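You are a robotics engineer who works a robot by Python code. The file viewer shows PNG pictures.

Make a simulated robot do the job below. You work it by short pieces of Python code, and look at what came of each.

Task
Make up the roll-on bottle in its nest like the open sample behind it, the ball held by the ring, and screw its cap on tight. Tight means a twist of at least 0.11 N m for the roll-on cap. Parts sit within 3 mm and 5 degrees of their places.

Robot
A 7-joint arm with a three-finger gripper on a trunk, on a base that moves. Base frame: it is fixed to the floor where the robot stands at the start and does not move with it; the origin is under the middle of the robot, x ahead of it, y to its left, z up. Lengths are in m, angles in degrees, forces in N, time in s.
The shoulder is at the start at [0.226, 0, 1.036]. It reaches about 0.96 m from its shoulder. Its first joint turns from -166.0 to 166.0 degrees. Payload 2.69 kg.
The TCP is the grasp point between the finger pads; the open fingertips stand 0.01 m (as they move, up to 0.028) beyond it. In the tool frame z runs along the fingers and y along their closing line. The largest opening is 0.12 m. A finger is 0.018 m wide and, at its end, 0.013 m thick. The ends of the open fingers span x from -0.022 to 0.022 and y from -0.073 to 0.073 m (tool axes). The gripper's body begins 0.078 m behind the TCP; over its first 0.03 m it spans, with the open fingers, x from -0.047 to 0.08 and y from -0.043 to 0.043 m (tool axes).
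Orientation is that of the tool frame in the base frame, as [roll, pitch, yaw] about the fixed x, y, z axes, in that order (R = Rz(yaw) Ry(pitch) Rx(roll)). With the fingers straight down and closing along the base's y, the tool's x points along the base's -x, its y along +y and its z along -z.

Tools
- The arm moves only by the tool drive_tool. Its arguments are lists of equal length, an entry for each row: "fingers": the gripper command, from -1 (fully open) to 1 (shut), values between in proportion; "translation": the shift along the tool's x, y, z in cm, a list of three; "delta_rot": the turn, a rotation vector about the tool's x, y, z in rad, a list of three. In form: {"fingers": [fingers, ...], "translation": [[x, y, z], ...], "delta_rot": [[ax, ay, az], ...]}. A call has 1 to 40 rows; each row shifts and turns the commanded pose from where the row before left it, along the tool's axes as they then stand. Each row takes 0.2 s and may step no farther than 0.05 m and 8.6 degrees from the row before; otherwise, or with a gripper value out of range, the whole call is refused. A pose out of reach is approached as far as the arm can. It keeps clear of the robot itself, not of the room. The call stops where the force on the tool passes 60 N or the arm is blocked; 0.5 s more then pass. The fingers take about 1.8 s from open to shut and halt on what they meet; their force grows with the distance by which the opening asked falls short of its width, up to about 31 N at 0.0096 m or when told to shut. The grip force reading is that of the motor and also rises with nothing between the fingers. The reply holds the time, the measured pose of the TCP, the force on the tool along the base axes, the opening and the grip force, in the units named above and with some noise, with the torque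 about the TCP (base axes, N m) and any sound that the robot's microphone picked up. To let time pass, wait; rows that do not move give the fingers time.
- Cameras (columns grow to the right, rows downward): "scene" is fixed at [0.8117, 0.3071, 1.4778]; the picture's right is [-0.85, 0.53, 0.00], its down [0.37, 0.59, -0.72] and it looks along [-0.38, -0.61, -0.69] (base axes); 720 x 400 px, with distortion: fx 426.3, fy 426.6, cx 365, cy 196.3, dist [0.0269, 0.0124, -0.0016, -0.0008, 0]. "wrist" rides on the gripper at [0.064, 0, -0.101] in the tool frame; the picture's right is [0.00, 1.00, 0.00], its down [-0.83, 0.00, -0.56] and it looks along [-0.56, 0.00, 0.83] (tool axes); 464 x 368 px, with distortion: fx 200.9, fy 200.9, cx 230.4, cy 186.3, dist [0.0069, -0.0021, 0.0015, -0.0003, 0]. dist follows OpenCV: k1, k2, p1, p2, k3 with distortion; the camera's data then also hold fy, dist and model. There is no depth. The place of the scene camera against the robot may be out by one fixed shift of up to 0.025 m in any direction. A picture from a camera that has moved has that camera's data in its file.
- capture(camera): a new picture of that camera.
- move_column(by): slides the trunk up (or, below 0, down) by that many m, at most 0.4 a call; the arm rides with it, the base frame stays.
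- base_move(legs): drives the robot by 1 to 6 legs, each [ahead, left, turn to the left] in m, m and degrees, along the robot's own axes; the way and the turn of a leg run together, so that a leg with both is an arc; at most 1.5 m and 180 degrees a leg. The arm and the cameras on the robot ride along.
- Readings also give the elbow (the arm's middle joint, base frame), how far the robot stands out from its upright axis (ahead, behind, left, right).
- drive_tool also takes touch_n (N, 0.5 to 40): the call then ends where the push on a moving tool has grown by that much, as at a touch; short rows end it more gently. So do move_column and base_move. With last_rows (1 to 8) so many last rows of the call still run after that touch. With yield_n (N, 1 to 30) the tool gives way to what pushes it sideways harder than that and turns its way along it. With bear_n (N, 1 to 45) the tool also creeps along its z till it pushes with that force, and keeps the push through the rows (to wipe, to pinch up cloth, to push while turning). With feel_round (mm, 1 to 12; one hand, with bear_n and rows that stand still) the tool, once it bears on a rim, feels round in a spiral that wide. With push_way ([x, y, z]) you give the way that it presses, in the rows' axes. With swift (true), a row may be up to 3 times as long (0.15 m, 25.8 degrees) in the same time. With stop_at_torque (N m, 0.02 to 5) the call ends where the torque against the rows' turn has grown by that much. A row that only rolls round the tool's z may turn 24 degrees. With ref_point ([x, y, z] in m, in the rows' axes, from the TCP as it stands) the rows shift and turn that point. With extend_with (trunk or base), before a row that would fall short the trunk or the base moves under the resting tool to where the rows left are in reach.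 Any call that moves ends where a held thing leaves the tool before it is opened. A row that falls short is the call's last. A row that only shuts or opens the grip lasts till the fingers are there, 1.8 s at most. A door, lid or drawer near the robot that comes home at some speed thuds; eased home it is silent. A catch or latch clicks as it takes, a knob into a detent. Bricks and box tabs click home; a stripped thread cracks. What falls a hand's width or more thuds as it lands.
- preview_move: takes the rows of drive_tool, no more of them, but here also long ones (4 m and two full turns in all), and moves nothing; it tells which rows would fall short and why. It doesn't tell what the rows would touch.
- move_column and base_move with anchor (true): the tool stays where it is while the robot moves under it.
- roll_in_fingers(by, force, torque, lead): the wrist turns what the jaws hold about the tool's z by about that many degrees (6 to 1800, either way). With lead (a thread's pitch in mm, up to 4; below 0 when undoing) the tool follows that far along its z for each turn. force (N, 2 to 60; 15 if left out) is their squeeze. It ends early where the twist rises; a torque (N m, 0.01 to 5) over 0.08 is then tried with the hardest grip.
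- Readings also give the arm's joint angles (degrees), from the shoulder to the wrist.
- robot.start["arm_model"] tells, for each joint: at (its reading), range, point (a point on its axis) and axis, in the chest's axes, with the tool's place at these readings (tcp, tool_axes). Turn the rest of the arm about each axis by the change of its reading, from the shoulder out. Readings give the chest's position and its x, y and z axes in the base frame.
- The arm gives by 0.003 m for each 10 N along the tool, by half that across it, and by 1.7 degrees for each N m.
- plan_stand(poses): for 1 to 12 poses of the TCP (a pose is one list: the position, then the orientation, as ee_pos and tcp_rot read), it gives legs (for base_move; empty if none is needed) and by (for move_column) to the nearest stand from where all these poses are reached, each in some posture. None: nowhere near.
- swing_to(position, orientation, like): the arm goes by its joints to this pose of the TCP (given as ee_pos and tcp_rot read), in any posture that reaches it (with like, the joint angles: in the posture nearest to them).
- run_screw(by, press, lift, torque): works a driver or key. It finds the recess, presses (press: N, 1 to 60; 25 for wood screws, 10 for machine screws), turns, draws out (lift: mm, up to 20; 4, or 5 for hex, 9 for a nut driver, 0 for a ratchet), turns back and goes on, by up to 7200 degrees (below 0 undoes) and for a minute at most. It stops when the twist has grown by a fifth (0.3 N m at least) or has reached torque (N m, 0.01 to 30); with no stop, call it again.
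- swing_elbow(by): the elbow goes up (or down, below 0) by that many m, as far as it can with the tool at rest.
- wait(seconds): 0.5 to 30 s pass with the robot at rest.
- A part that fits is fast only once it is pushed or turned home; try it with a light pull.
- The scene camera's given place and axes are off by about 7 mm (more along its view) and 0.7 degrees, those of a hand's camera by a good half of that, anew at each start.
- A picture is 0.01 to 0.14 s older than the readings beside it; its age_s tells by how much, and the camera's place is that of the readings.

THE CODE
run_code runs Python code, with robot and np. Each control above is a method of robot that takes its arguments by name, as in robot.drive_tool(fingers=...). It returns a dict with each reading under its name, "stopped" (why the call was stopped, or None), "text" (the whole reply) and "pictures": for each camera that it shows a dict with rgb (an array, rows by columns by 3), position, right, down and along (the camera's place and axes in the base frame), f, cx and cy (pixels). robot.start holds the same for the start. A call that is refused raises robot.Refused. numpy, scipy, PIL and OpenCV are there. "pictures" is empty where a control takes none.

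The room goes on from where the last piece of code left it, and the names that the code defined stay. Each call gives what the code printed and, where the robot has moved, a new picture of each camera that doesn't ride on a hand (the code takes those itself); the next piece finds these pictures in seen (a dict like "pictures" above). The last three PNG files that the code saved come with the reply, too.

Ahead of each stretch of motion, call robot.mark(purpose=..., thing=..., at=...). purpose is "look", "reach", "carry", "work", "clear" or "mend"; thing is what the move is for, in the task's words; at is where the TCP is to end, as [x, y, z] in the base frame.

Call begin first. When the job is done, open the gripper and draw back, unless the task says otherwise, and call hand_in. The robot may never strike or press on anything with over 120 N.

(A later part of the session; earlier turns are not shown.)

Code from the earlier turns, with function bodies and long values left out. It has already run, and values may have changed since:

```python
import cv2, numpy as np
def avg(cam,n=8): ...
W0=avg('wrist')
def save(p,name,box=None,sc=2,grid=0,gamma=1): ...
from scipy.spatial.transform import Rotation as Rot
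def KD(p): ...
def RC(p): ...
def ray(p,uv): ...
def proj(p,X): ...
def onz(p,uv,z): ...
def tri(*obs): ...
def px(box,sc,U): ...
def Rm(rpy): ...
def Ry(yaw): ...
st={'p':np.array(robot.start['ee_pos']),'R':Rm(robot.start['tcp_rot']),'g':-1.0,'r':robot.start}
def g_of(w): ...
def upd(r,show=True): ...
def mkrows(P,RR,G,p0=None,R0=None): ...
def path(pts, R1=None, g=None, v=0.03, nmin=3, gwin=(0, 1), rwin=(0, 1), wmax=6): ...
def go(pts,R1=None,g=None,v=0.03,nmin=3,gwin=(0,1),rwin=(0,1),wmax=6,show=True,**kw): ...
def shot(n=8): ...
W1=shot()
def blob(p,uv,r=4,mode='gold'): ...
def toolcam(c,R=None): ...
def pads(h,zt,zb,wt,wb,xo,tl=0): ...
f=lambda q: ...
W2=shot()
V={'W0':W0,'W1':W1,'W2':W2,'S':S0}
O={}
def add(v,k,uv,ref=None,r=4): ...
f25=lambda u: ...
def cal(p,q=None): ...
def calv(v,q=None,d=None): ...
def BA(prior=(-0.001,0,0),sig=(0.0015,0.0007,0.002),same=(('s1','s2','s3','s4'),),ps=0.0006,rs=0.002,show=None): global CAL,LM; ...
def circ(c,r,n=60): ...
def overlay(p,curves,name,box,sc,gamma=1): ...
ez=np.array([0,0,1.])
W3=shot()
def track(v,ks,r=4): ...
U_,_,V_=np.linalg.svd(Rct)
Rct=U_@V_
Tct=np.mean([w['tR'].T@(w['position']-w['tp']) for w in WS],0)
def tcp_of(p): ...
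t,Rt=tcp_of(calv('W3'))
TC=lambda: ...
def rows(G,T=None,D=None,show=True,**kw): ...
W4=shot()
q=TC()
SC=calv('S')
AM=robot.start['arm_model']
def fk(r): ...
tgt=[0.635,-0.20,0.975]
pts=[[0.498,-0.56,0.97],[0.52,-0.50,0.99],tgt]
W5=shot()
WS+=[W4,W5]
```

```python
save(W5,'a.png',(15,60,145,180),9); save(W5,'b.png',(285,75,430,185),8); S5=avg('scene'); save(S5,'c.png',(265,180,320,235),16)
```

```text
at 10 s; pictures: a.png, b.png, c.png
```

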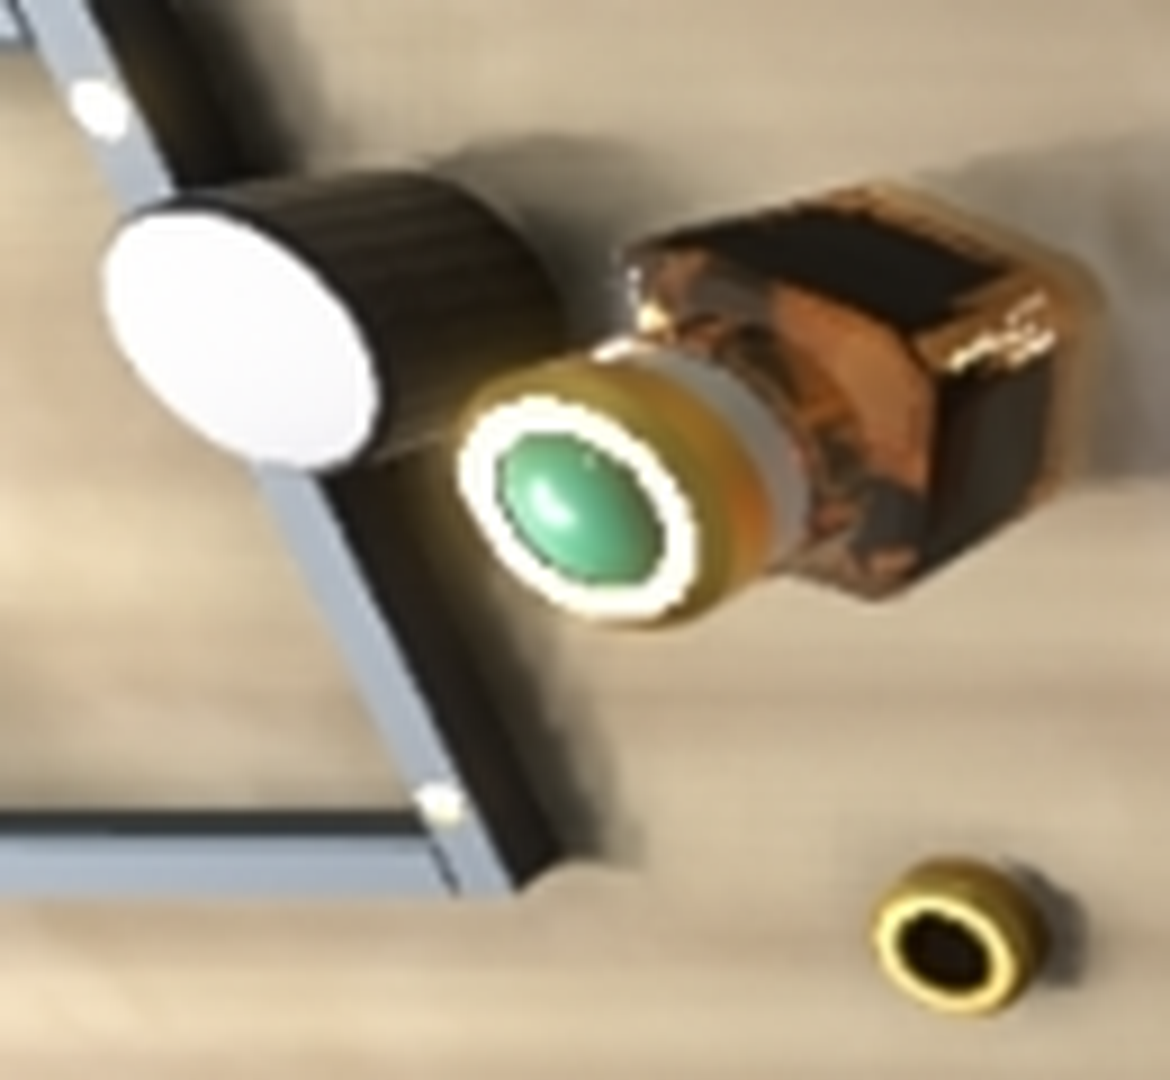

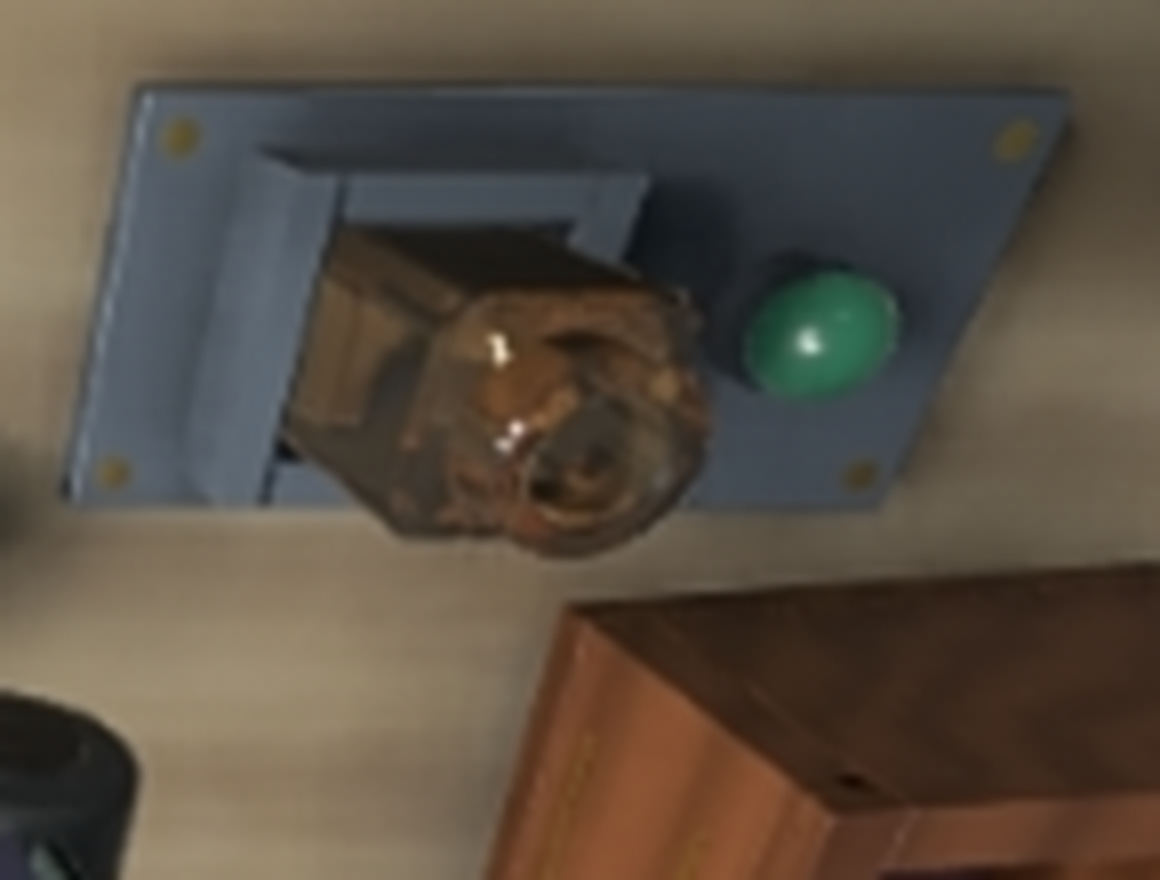

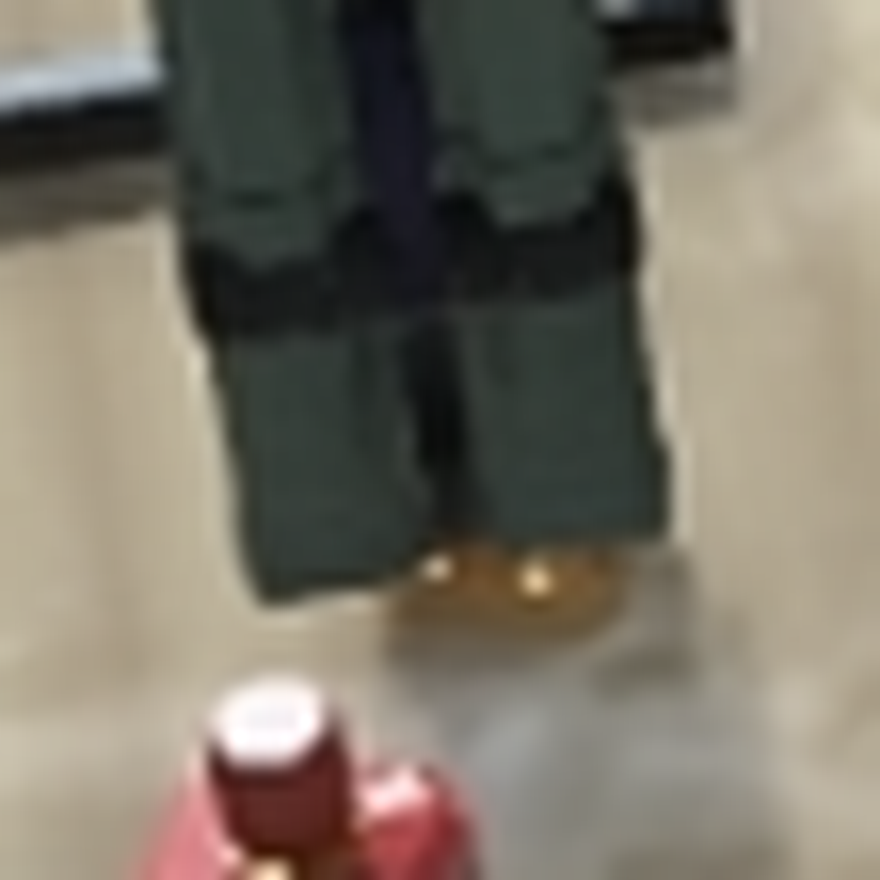

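```python
A=lambda u:px((15,60),9,u); B=lambda u:px((285,75),8,u); Sb=lambda u:px((275,280),9,u)
add('W5','s2',A((101,108))); add('W5','s3',A((440,803))); add('W5','cap',A((242,339))); add('W5','ring',A((944,952))); add('W5','red',f25((440,347)))
add('W5','sring',A((580,509))); add('S','sring',px((235,130),11,(632,582))); O.pop(('S','sample'))
add('S','ring',px((235,130),11,(182,879))); add('W1','ring',px((330,90),8,(462,953)))
for k,a,b in [('n1',(181,136),(415,196)),('n2',(114,471),(138,259)),('n3',(861,475),(243,906)),('n4',(1015,140),(547,826)),('ball',(822,336),(367,688)),('mouth',(598,460),(275,178))]:
    add('W5',k,B(a)); add('S',k,Sb(b))
add('W5','box',B((833,812))); add('S','box',px((130,230),5,(728,555)))
SAME=(('s1','s2','s3','s4'),('n1','n2','n3','n4'))
BA(prior=(0,0,0),sig=(0.001,0.0007,0.0015),same=SAME)
print(onz(calv('W5'),B((567,605)),0.78),onz(calv('W5'),B((1160,793)),LM['box'][2]))
M=LM['mouth']; cs=[circ(M,0.0075),circ(M,0.0125)]
overlay(calv('W5'),cs,'a.png',(315,95,385,150),14,.7); overlay(calv('S'),cs,'b.png',(285,285,330,335),18,.7)
M=LM['sring']; overlay(calv('W5'),[circ(M,0.0078),circ(M-0.003*ez,0.0135),circ(M-0.012*ez,0.0135),circ(M-0.02*ez,0.0125)],'c.png',(60,75,140,135),13)
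```

```text
cal [-0.0009  0.0022 -0.0081 -0.0001 -0.0001  0.      0.005   0.0021 -0.009  -0.0035  0.0168  0.004 ] 
sd [0.0027 0.0023 0.0024 0.001  0.0007 0.0015 0.0039 0.0039 0.0045 0.0037 0.0032 0.0052]
W0 [ 0.0004 -0.0016 -0.0001  0.0002  0.0001  0.0002]
W1 [-0.0005  0.0012  0.0001 -0.0004  0.0004 -0.0001]
W2 [-0.0018  0.0011 -0.0014  0.0005 -0.0008 -0.0001]
S [-0.      0.0003  0.0001 -0.      0.      0.    ]
W3 [ 0.0017 -0.0004  0.0004 -0.0003  0.0003  0.0001]
W5 [ 0.0005 -0.0002  0.0015  0.0001 -0.0001 -0.0001]
ball [0.6998 0.0006 0.8008] [0.0018 0.0017 0.0022]
box [ 0.7512 -0.0266  0.8595] [0.0019 0.0016 0.002 ]
cap [ 0.552  -0.4051  0.8185] [0.0012 0.0011 0.0016]
green [ 0.5565 -0.5777  0.837 ] [0.0013 0.001  0.0017]
h1 [ 0.437  -0.7757  0.8066] [0.0012 0.0019 0.0021]
h2 [ 0.4943 -0.7929  0.8068] [0.0014 0.0021 0.0022]
housing [ 0.4964 -0.5588  0.8001] [0.0012 0.0009 0.0018]
knob [ 0.4815 -0.7309  0.8129] [0.0012 0.0016 0.0019]
mouth [ 0.6799 -0.067   0.8631] [0.0016 0.0014 0.002 ]
n1 [ 0.6417 -0.0954  0.7878] [0.0016 0.0013 0.0022]
n2 [ 0.696  -0.1115  0.7878] [0.0017 0.0014 0.0022]
n3 [0.7349 0.0193 0.7878] [0.002  0.0019 0.0022]
n4 [0.6811 0.0352 0.7878] [0.0019 0.0019 0.0022]
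red [ 0.6382 -0.2696  0.8358] [0.0013 0.0011 0.0019]
ring [ 0.6662 -0.3906  0.7904] [0.0013 0.0012 0.0017]
s1 [ 0.4705 -0.5949  0.7947] [0.0011 0.001  0.0016]
s2 [ 0.5219 -0.4223  0.7946] [0.0012 0.0011 0.0016]
s3 [ 0.6176 -0.4505  0.7949] [0.0013 0.0011 0.0016]
s4 [ 0.566  -0.6238  0.7947] [0.0013 0.0011 0.0016]
sring [ 0.5805 -0.3339  0.8758] [0.0012 0.0019 0.0026]
white [ 0.6905 -0.1749  0.8352] [0.0016 0.0014 0.002 ]
rms 0.16355410794458272 [(('W2', 's3'), array([-0.7, -0.2]))]
[ 0.7516 -0.0268  0.78  ] [0.7618 0.0212 0.8595]
at 10 s; pictures: a.png, b.png, c.png
```

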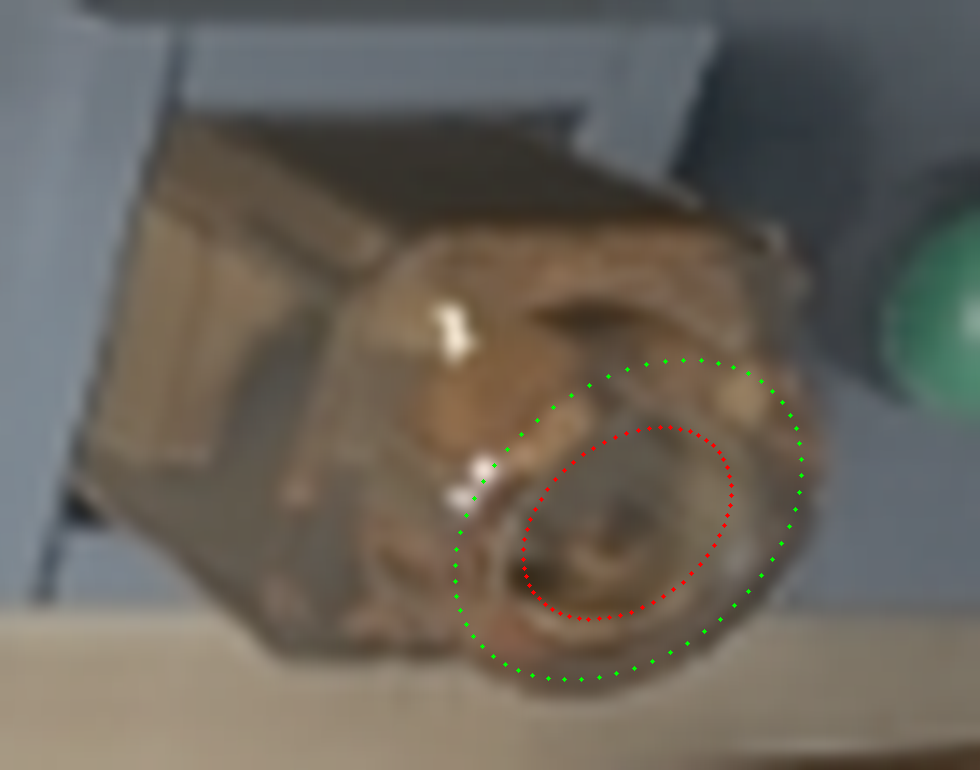

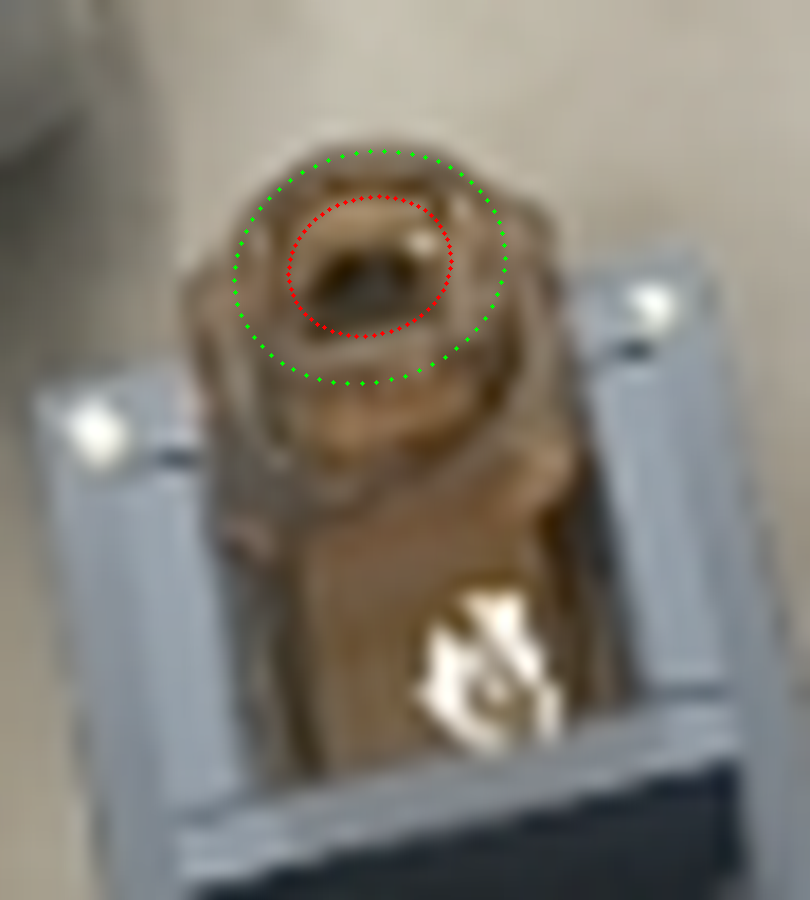

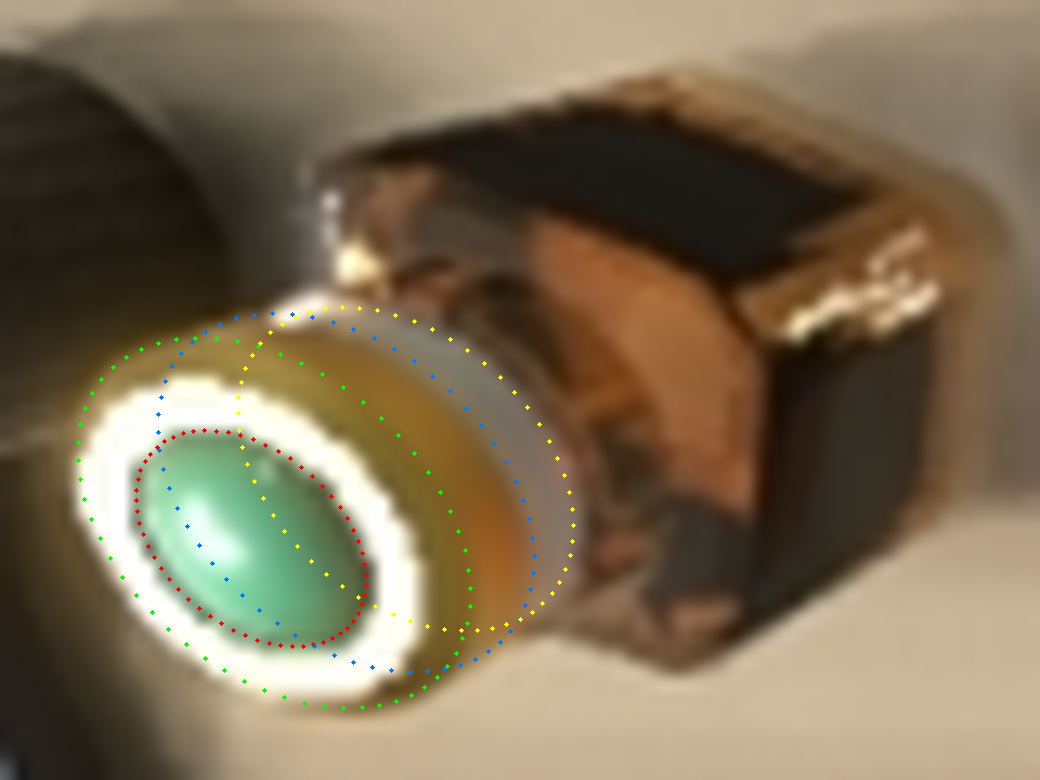

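```python
def est():
    # best estimate of the present TCP pose from the three readings
    p=robot.capture(camera='wrist')['pictures']['wrist']; t,Rt=tcp_of(cal(p)); f,e=fk(st['r'])
    st['p']=(np.array(st['r']['ee_pos'])+t+2*(f+FKO))/4
    st['R']=Rot.from_matrix(np.array([Rt,Rm(st['r']['tcp_rot']),Rm(e)])).mean().as_matrix()
    print('ee',st['r']['ee_pos'],'cam',t,'fk',f+FKO,'rot',Rot.from_matrix(st['R']).as_euler('xyz',degrees=True))
FKO=np.array([0.0004,0.0005,0])
est()
tgt=[0.680,-0.067,0.955]
robot.mark(purpose='carry',thing='white ball housing',at=tgt)
go([[0.672,-0.09,0.975],tgt],Ry(163),v=0.04)
W6=shot(); V['W6']=W6; WS+=[W6]; est(); save(W6,'w.png',None,2.5)
M=LM['mouth']; overlay(cal(W6),[circ(M,0.0075),circ(M,0.013),np.array([LM[k] for k in('n1','n2','n3','n4','ball')])],'a.png',(190,80,330,165),9,.7)
```

```text
ee [0.6335, -0.1993, 0.973] cam [ 0.6328 -0.1992  0.9738] fk [ 0.6327 -0.2001  0.9732] rot [179.8448   0.071  162.8491]
time_s: 12.0
ee_pos: [0.6805, -0.0668, 0.9548]
tcp_rot: [-179.6, 0.0, 163.4]
wrist_force: [0.6, 0.2, 0.6]
torque: [0.01, -0.01, 0.0]
opening: 0.0246
grip_force: 27.8
joint angles: [-47.0, 101.7, 75.3, 107.0, 73.9, 100.1, 133.7]
joints allow a turn about the tool's z of: [40.0, -310.0]
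ee [0.6805, -0.0668, 0.9548] cam [ 0.6797 -0.066   0.9566] fk [ 0.6792 -0.0673  0.9562] rot [-179.6096   -0.0741  163.318 ]
at 12 s; pictures: scene, w.png, a.png
```

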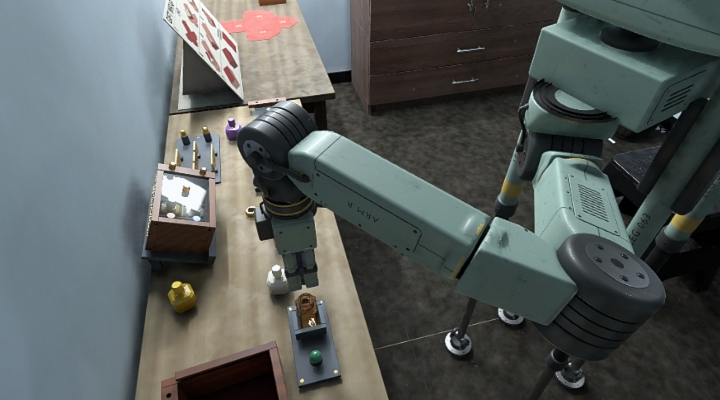

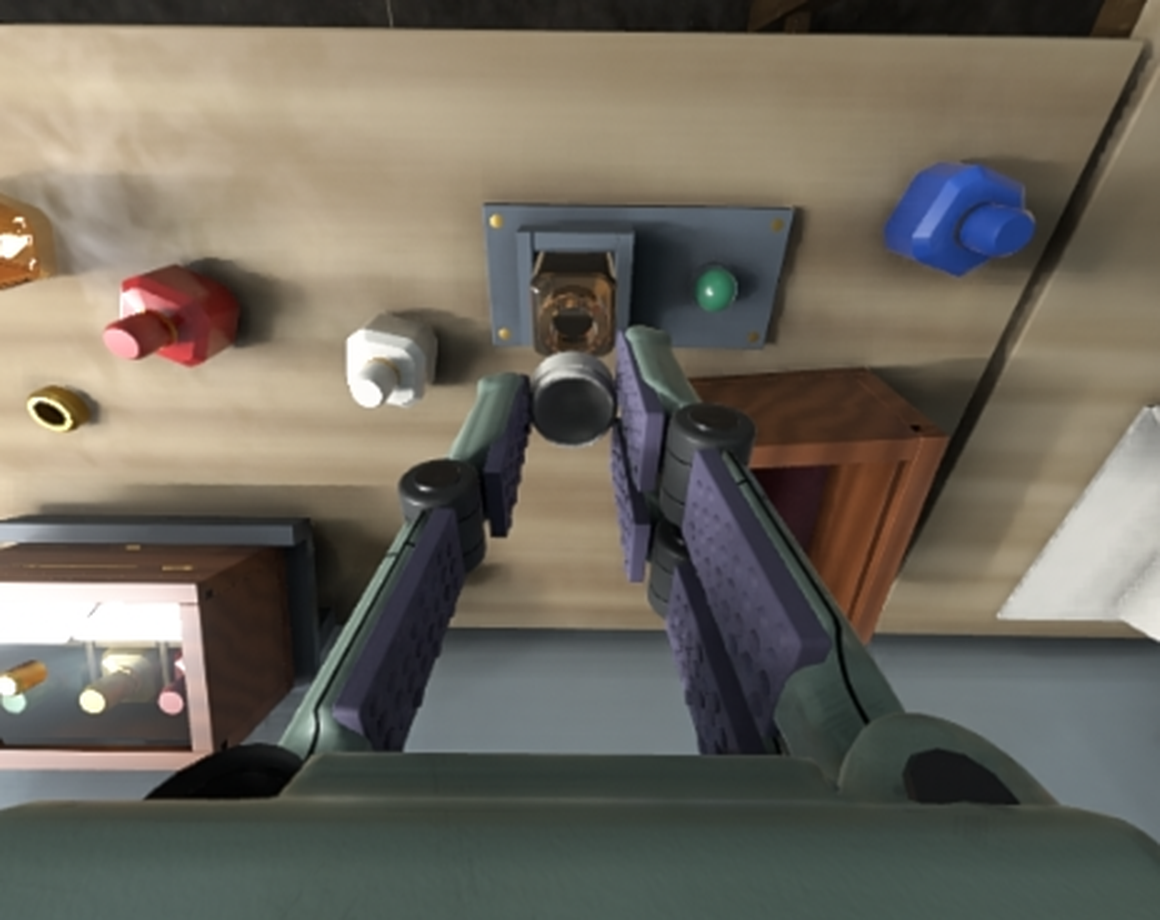

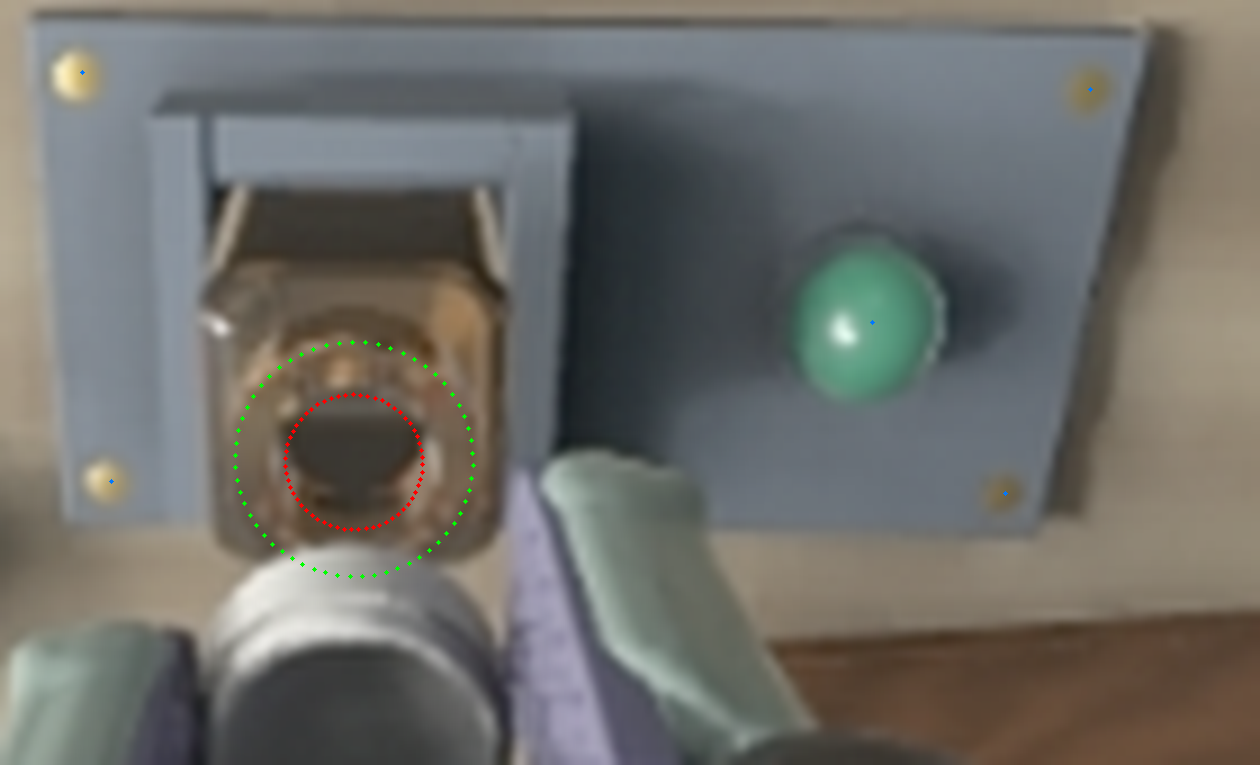

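```python
A=lambda u:px((190,80),9,u)
for k,u in {'n1':(76,76),'n2':(106,481),'n3':(1002,494),'n4':(1088,89),'ball':(870,322),'mouth':(353,464)}.items(): add('W6',k,A(u))
add('W6','red',f25((122,343))); add('W6','ring',f25((51,413))); add('W6','white',f25((369,393)))
BA(prior=(0,0,0),sig=(0.001,0.0007,0.0015),same=SAME,show=('mouth','ball','n1','n2','n3','n4','ring','cap'))
q=TC(); hp=onz(q,px((175,115),10,(541,490)),0.019); print('housing in tool',hp)
M=LM['mouth'].copy(); tgt=np.r_[M[:2],0.908]-Ry(163)@np.array([hp[0],hp[1],0]); print(tgt)
robot.mark(purpose='carry',thing='white ball housing',at=tgt.tolist())
go([tgt],Ry(163),v=0.02)
W7=shot(); V['W7']=W7; WS+=[W7]; est(); save(W7,'w.png',None,2.5)
overlay(cal(W7),[circ(M,0.0075),circ(M,0.013),np.array([LM[k] for k in('n1','n2','n3','n4','ball')])],'a.png',(180,85,345,190),8,.7)
```

```text
cal [-0.0018  0.0022 -0.0072 -0.0001 -0.      0.      0.0053  0.003  -0.0093 -0.0026  0.016   0.0035] 
sd [0.0027 0.0019 0.0018 0.001  0.0007 0.0015 0.0034 0.0037 0.0042 0.0033 0.0022 0.004 ]
W0 [ 0.0008 -0.0018  0.      0.      0.      0.0003]
W1 [-0.0005  0.0014  0.0003 -0.0004  0.0004 -0.0001]
W2 [-0.0018  0.0011 -0.0013  0.0005 -0.0007 -0.0001]
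S [-0.      0.0003  0.0001 -0.      0.      0.    ]
W3 [ 0.0018 -0.0004  0.0005 -0.0003  0.0004  0.0001]
W5 [ 0.0002 -0.0002  0.0019  0.0001 -0.0003 -0.0002]
W6 [-0.0001 -0.0002 -0.0008 -0.      0.0001  0.    ]
ball [0.7001 0.0004 0.8009] [0.0015 0.0011 0.002 ]
cap [ 0.5522 -0.405   0.8186] [0.0012 0.001  0.0016]
mouth [ 0.6801 -0.0671  0.863 ] [0.0013 0.001  0.0018]
n1 [ 0.642  -0.0959  0.788 ] [0.0014 0.001  0.0019]
n2 [ 0.696  -0.1119  0.788 ] [0.0014 0.001  0.0019]
n3 [0.7352 0.0189 0.788 ] [0.0016 0.0012 0.0019]
n4 [0.6814 0.0349 0.788 ] [0.0015 0.0012 0.0019]
ring [ 0.6664 -0.3905  0.7905] [0.0012 0.0011 0.0017]
rms 0.16713109798623627 [(('W2', 's3'), array([-0.7, -0.3]))]
housing in tool [0.0019 0.0002 0.019 ]
[ 0.6819 -0.0679  0.908 ]
time_s: 13.1
ee_pos: [0.6813, -0.068, 0.9077]
tcp_rot: [179.9, 0.2, 162.9]
wrist_force: [0.4, 0.0, -0.6]
torque: [0.01, 0.0, -0.01]
opening: 0.0246
grip_force: 28.0
joint angles: [-47.3, 98.4, 79.8, 109.8, 78.7, 96.6, 133.3]
joints allow a turn about the tool's z of: [40.0, -310.0]
ee [0.6813, -0.068, 0.9077] cam [ 0.6806 -0.0684  0.9081] fk [ 0.6803 -0.0682  0.9081] rot [179.9522   0.1346 162.8122]
at 13 s; pictures: scene, w.png, a.png
```

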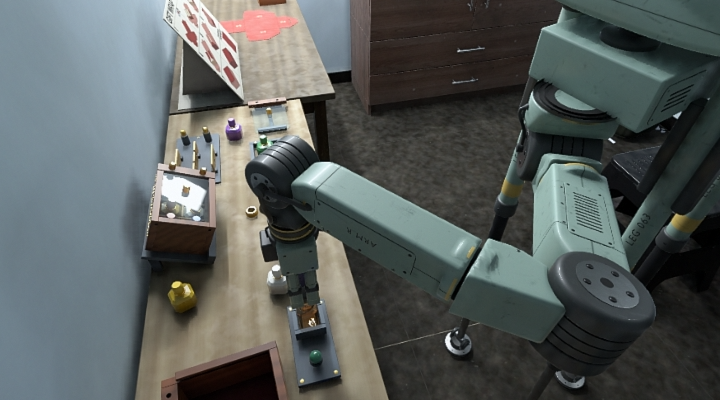

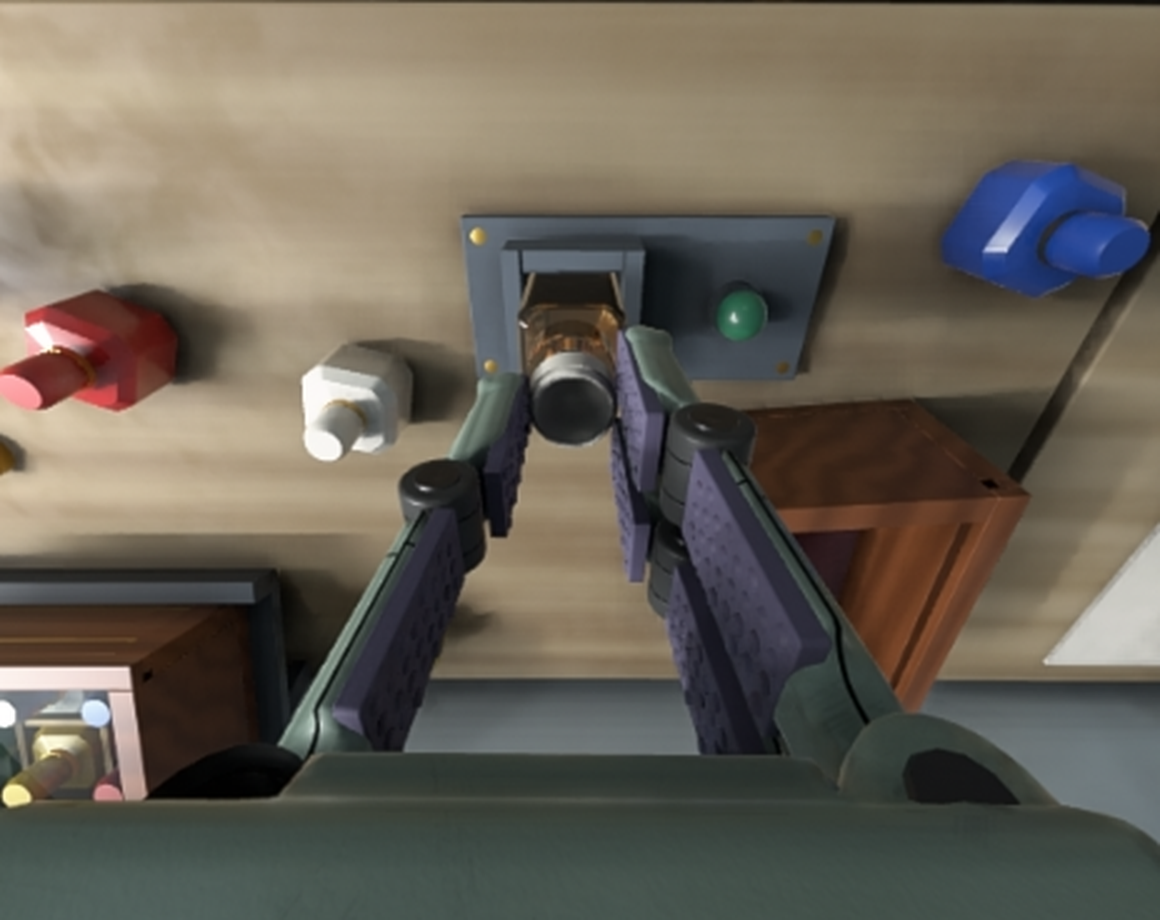

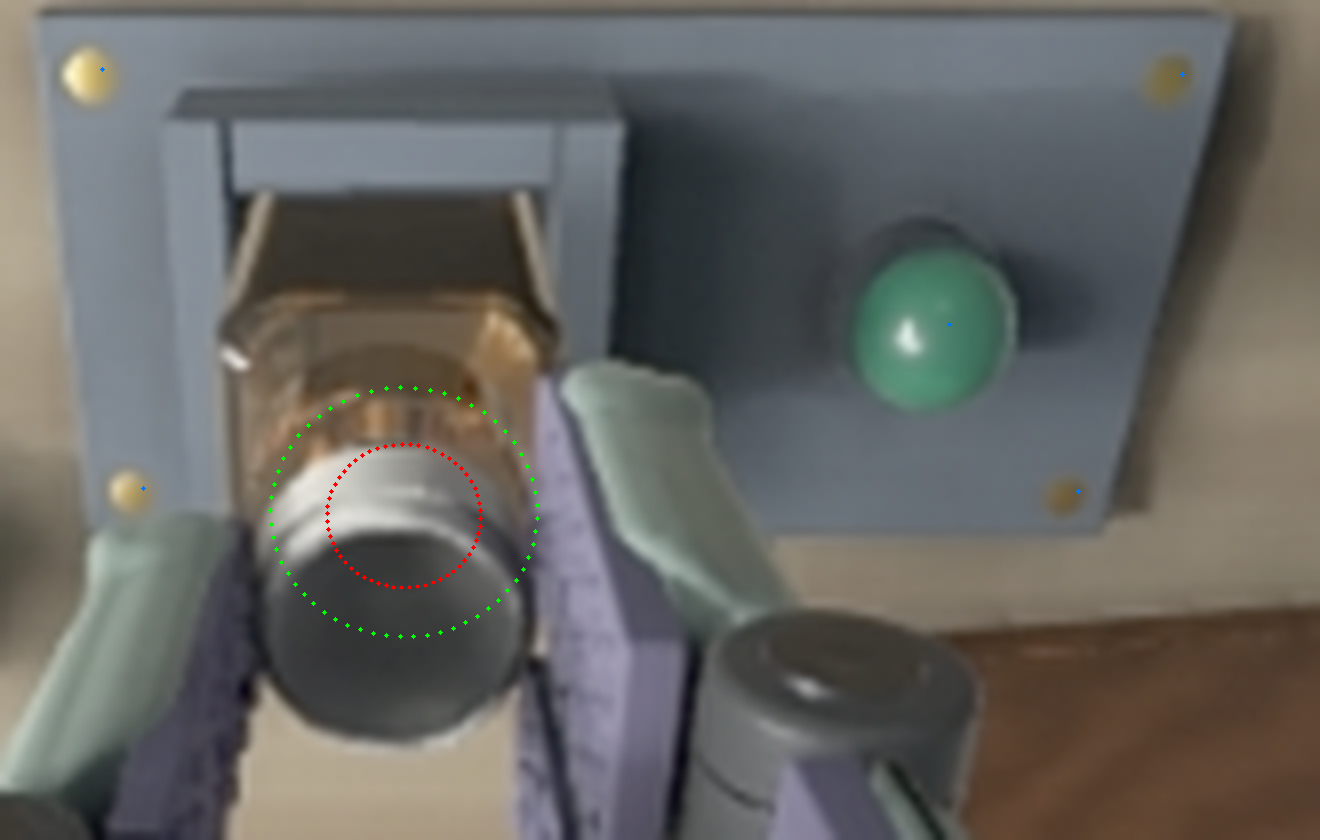

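```python
A=lambda u:px((180,85),8,u)
for k,u in {'n1':(91,76),'n2':(131,491),'n3':(1065,495),'n4':(1168,79),'ball':(935,329)}.items(): add('W7',k,A(u))
add('W7','white',f25((324,444))); add('W7','red',f25((20,391)))
add('W7','blue',f25((1118,252))); add('W6','blue',f25((1007,236))); add('W7','box2',f25((1029,495))); add('W6','box2',f25((948,436)))
BA(prior=(0,0,0),sig=(0.001,0.0007,0.0015),same=SAME,show=('mouth','ball','n1','box2'))
t,Rt=tcp_of(calv('W7')); print(t,Rot.from_matrix(Rt).as_euler('xyz',degrees=True),Rt.T@(LM['mouth']-t))
q=TC(); q['rgb']=W7['rgb']; m=Rt.T@(LM['mouth']-t)
overlay(q,[circ([0.0006,0.0001,0.0198],0.0108),circ([0.0006,0.0001,0.031],0.0125),circ(m,0.013)],'c.png',(195,105,265,185),13,.7)
```

```text
cal [-0.0021  0.0023 -0.0066 -0.     -0.0001  0.      0.0048  0.0025 -0.0082 -0.0036  0.0148  0.0029] 
sd [0.0026 0.0017 0.0016 0.001  0.0007 0.0015 0.0033 0.0037 0.004  0.0032 0.002  0.0038]
W0 [ 0.0007 -0.0018 -0.0001  0.0001 -0.      0.0003]
W1 [-0.0005  0.0014  0.0002 -0.0005  0.0004 -0.0001]
W2 [-0.0018  0.0011 -0.0013  0.0005 -0.0007 -0.    ]
S [-0.      0.0002  0.0001 -0.      0.      0.    ]
W3 [ 0.0018 -0.0004  0.0005 -0.0003  0.0004  0.0002]
W5 [-0.0005 -0.0001  0.0017  0.0002 -0.0005 -0.0002]
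W6 [-0.0008 -0.0003 -0.0009 -0.0001 -0.0004  0.    ]
W7 [ 0.0015  0.0001  0.0005  0.0001  0.0008 -0.0001]
ball [ 0.7    -0.0004  0.8014] [0.0013 0.0011 0.0019]
box2 [0.7749 0.0808 0.8597] [0.0027 0.0022 0.003 ]
mouth [ 0.68   -0.0677  0.8635] [0.0012 0.0009 0.0017]
n1 [ 0.6422 -0.0963  0.7885] [0.0012 0.001  0.0019]
rms 0.16570497946396656 [(('W2', 's3'), array([-0.7, -0.3]))]
[ 0.6807 -0.0675  0.908 ] [179.9467   0.0606 162.7746] [ 0.0006 -0.0005  0.0445]
at 13 s; pictures: c.png
```

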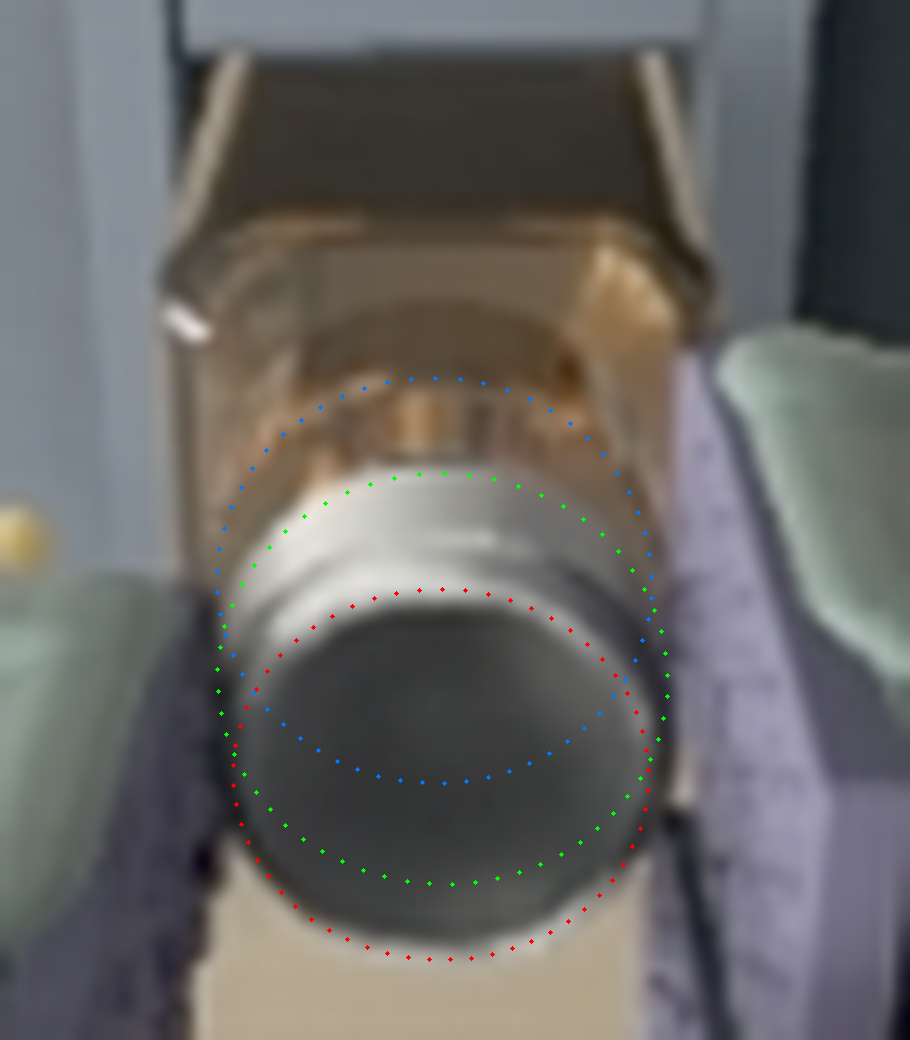

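```python
robot.mark(purpose='carry',thing='white ball housing',at=[0.6807,-0.068,0.895])
rows([1]*9,[[-0.01,-0.05,0.2]]+[[0,0,0.15]]*8,touch_n=4)
est(); W8=shot(); save(W8,'a.png',(180,85,345,190),8,gamma=.7)
```

```text
time_s: 15.5
ee_pos: [0.6813, -0.0671, 0.8942]
tcp_rot: [179.9, 0.1, 162.9]
wrist_force: [-0.4, 0.8, -0.7]
torque: [-0.05, 0.03, 0.0]
opening: 0.0246
grip_force: 28.0
joint angles: [-47.3, 97.6, 81.0, 110.2, 79.8, 95.8, 133.2]
joints allow a turn about the tool's z of: [40.0, -310.0]
heard: snap
stopped in row 9: the force on the tool changed by as much as was asked; the commanded pose now lies on the row's line, as far along as the tool got
ee [0.6813, -0.0671, 0.8942] cam [ 0.6805 -0.0667  0.8968] fk [ 0.6822 -0.0665  0.8952] rot [179.912    0.0965 162.8186]
at 15 s; pictures: scene, a.png
```

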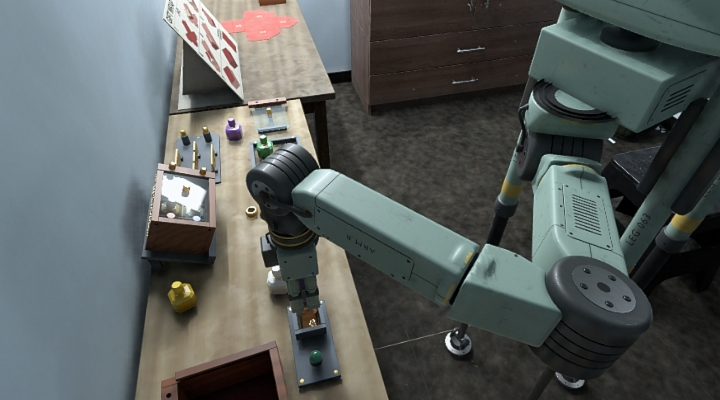

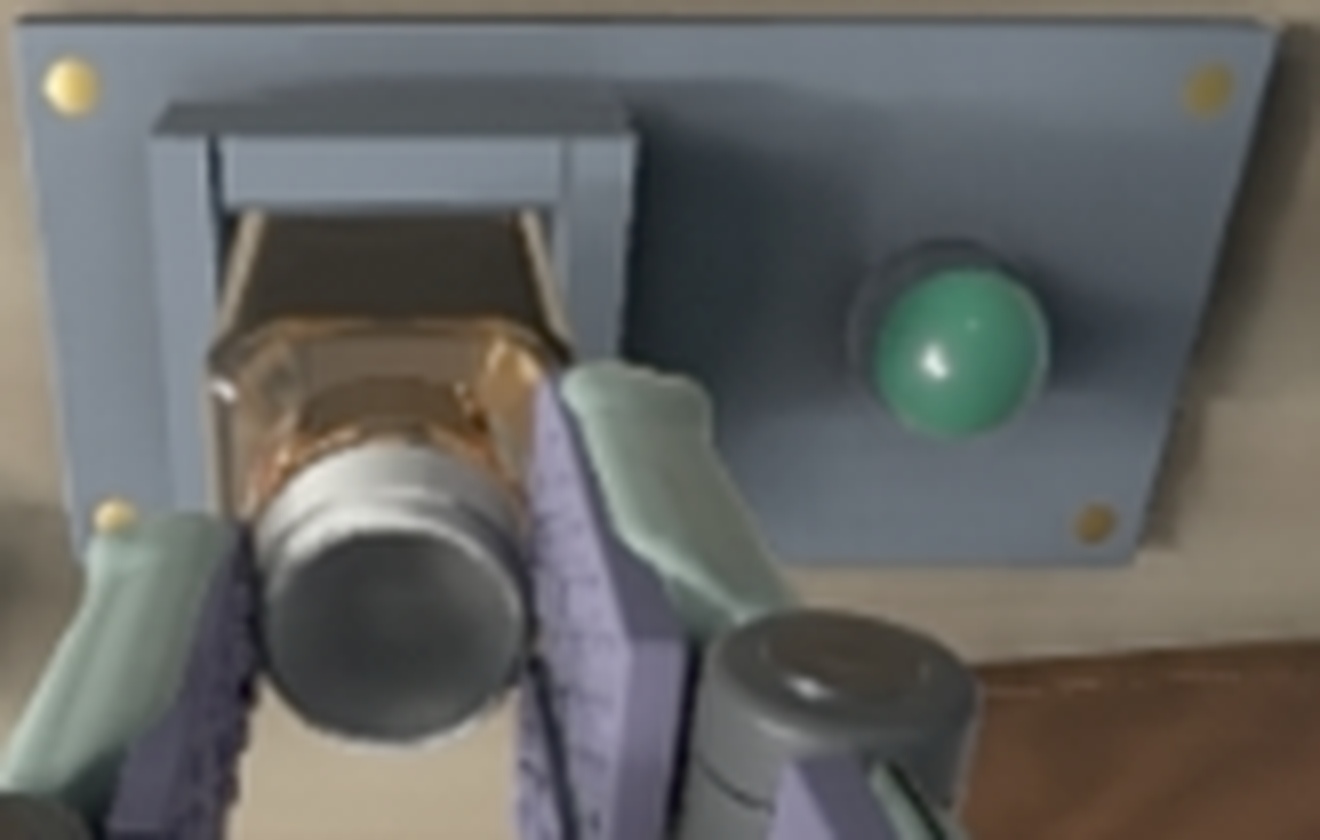

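```python
robot.mark(purpose='work',thing='white ball housing',at=[0.681,-0.067,0.894])
rows([1]*4,bear_n=15)
est(); W9=shot(); save(W9,'a.png',(180,85,345,190),8,gamma=.7)
```

```text
time_s: 16.4
ee_pos: [0.681, -0.0674, 0.8937]
tcp_rot: [179.9, 0.3, 162.9]
wrist_force: [-1.3, -0.4, 14.5]
mean force: [-0.81, -0.43, 11.68]
torque: [0.01, 0.04, 0.05]
opening: 0.0246
grip_force: 27.6
joint angles: [-47.3, 97.5, 81.1, 110.2, 80.0, 95.6, 133.2]
joints allow a turn about the tool's z of: [40.0, -310.0]
ee [0.681, -0.0674, 0.8937] cam [ 0.6805 -0.067   0.8951] fk [ 0.6814 -0.0677  0.8952] rot [179.9465   0.2585 162.8766]
at 16 s; pictures: scene, a.png
```

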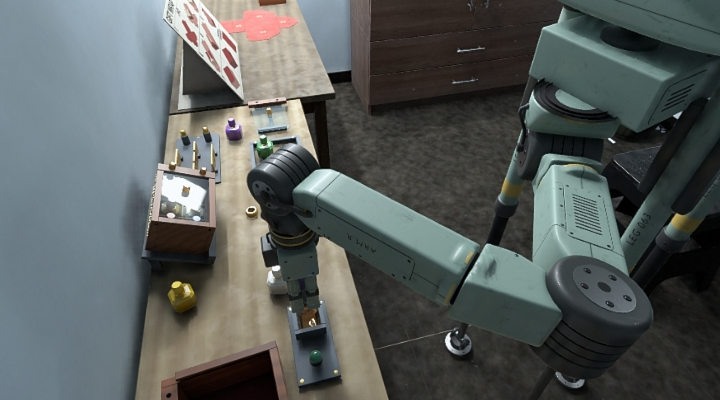

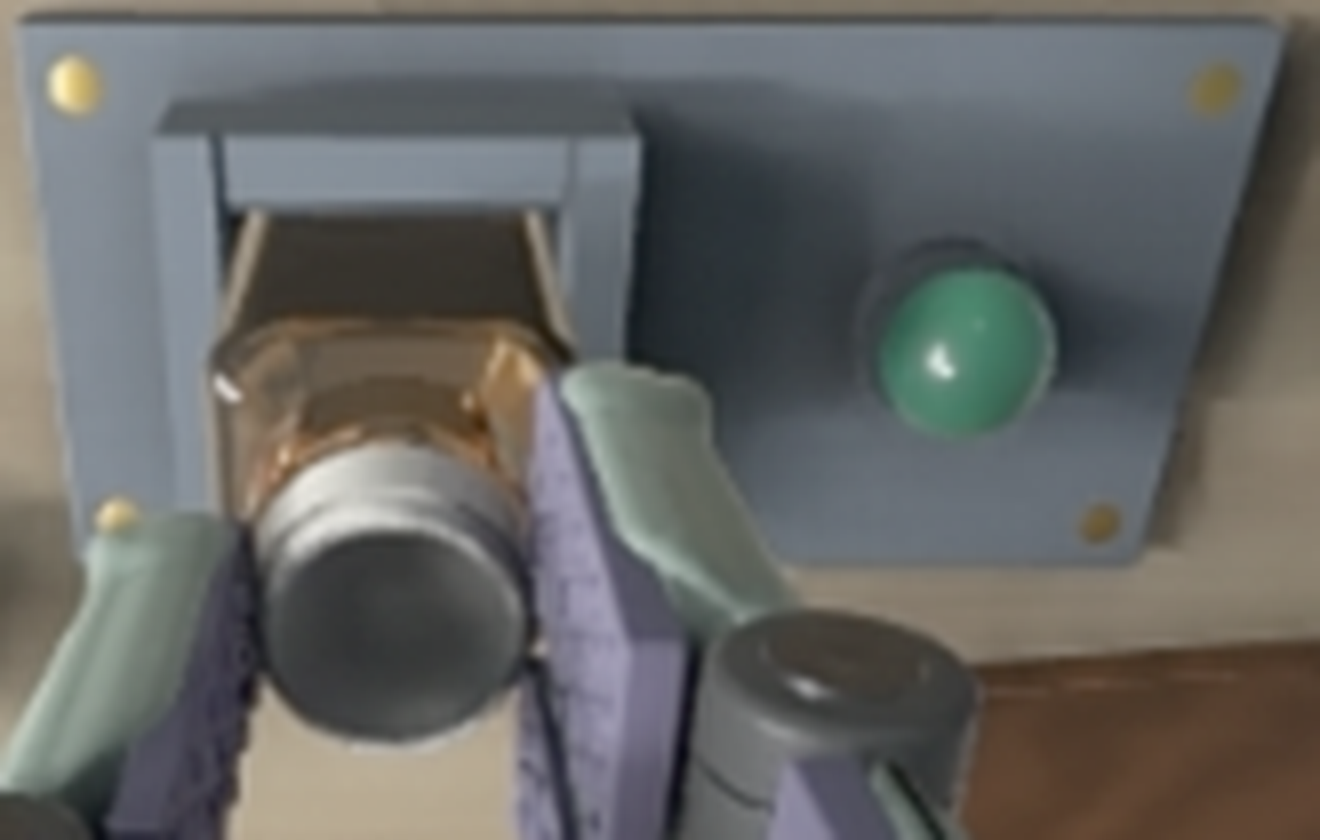

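```python
robot.mark(purpose='work',thing='white ball housing',at=[0.681,-0.067,0.8965])
rows([1]*6,[[0,0,-0.25],[0,0,-0.25],[0,0,-0.15]])
est(); W10=shot(); save(W10,'a.png',(180,85,345,190),8,gamma=.7)
```

```text
time_s: 17.7
ee_pos: [0.6827, -0.0666, 0.8946]
tcp_rot: [180.0, 0.1, 162.8]
wrist_force: [-0.4, -1.5, 3.3]
mean force: [-0.68, -0.73, 2.65]
torque: [-0.03, 0.02, -0.01]
opening: 0.0246
grip_force: 28.0
joint angles: [-47.4, 97.5, 81.0, 110.0, 79.8, 95.7, 133.4]
joints allow a turn about the tool's z of: [40.0, -310.0]
ee [0.6827, -0.0666, 0.8946] cam [ 0.6812 -0.0675  0.8958] fk [ 0.6821 -0.0668  0.8959] rot [-179.9537    0.1023  162.8293]
at 18 s; pictures: scene, a.png
```

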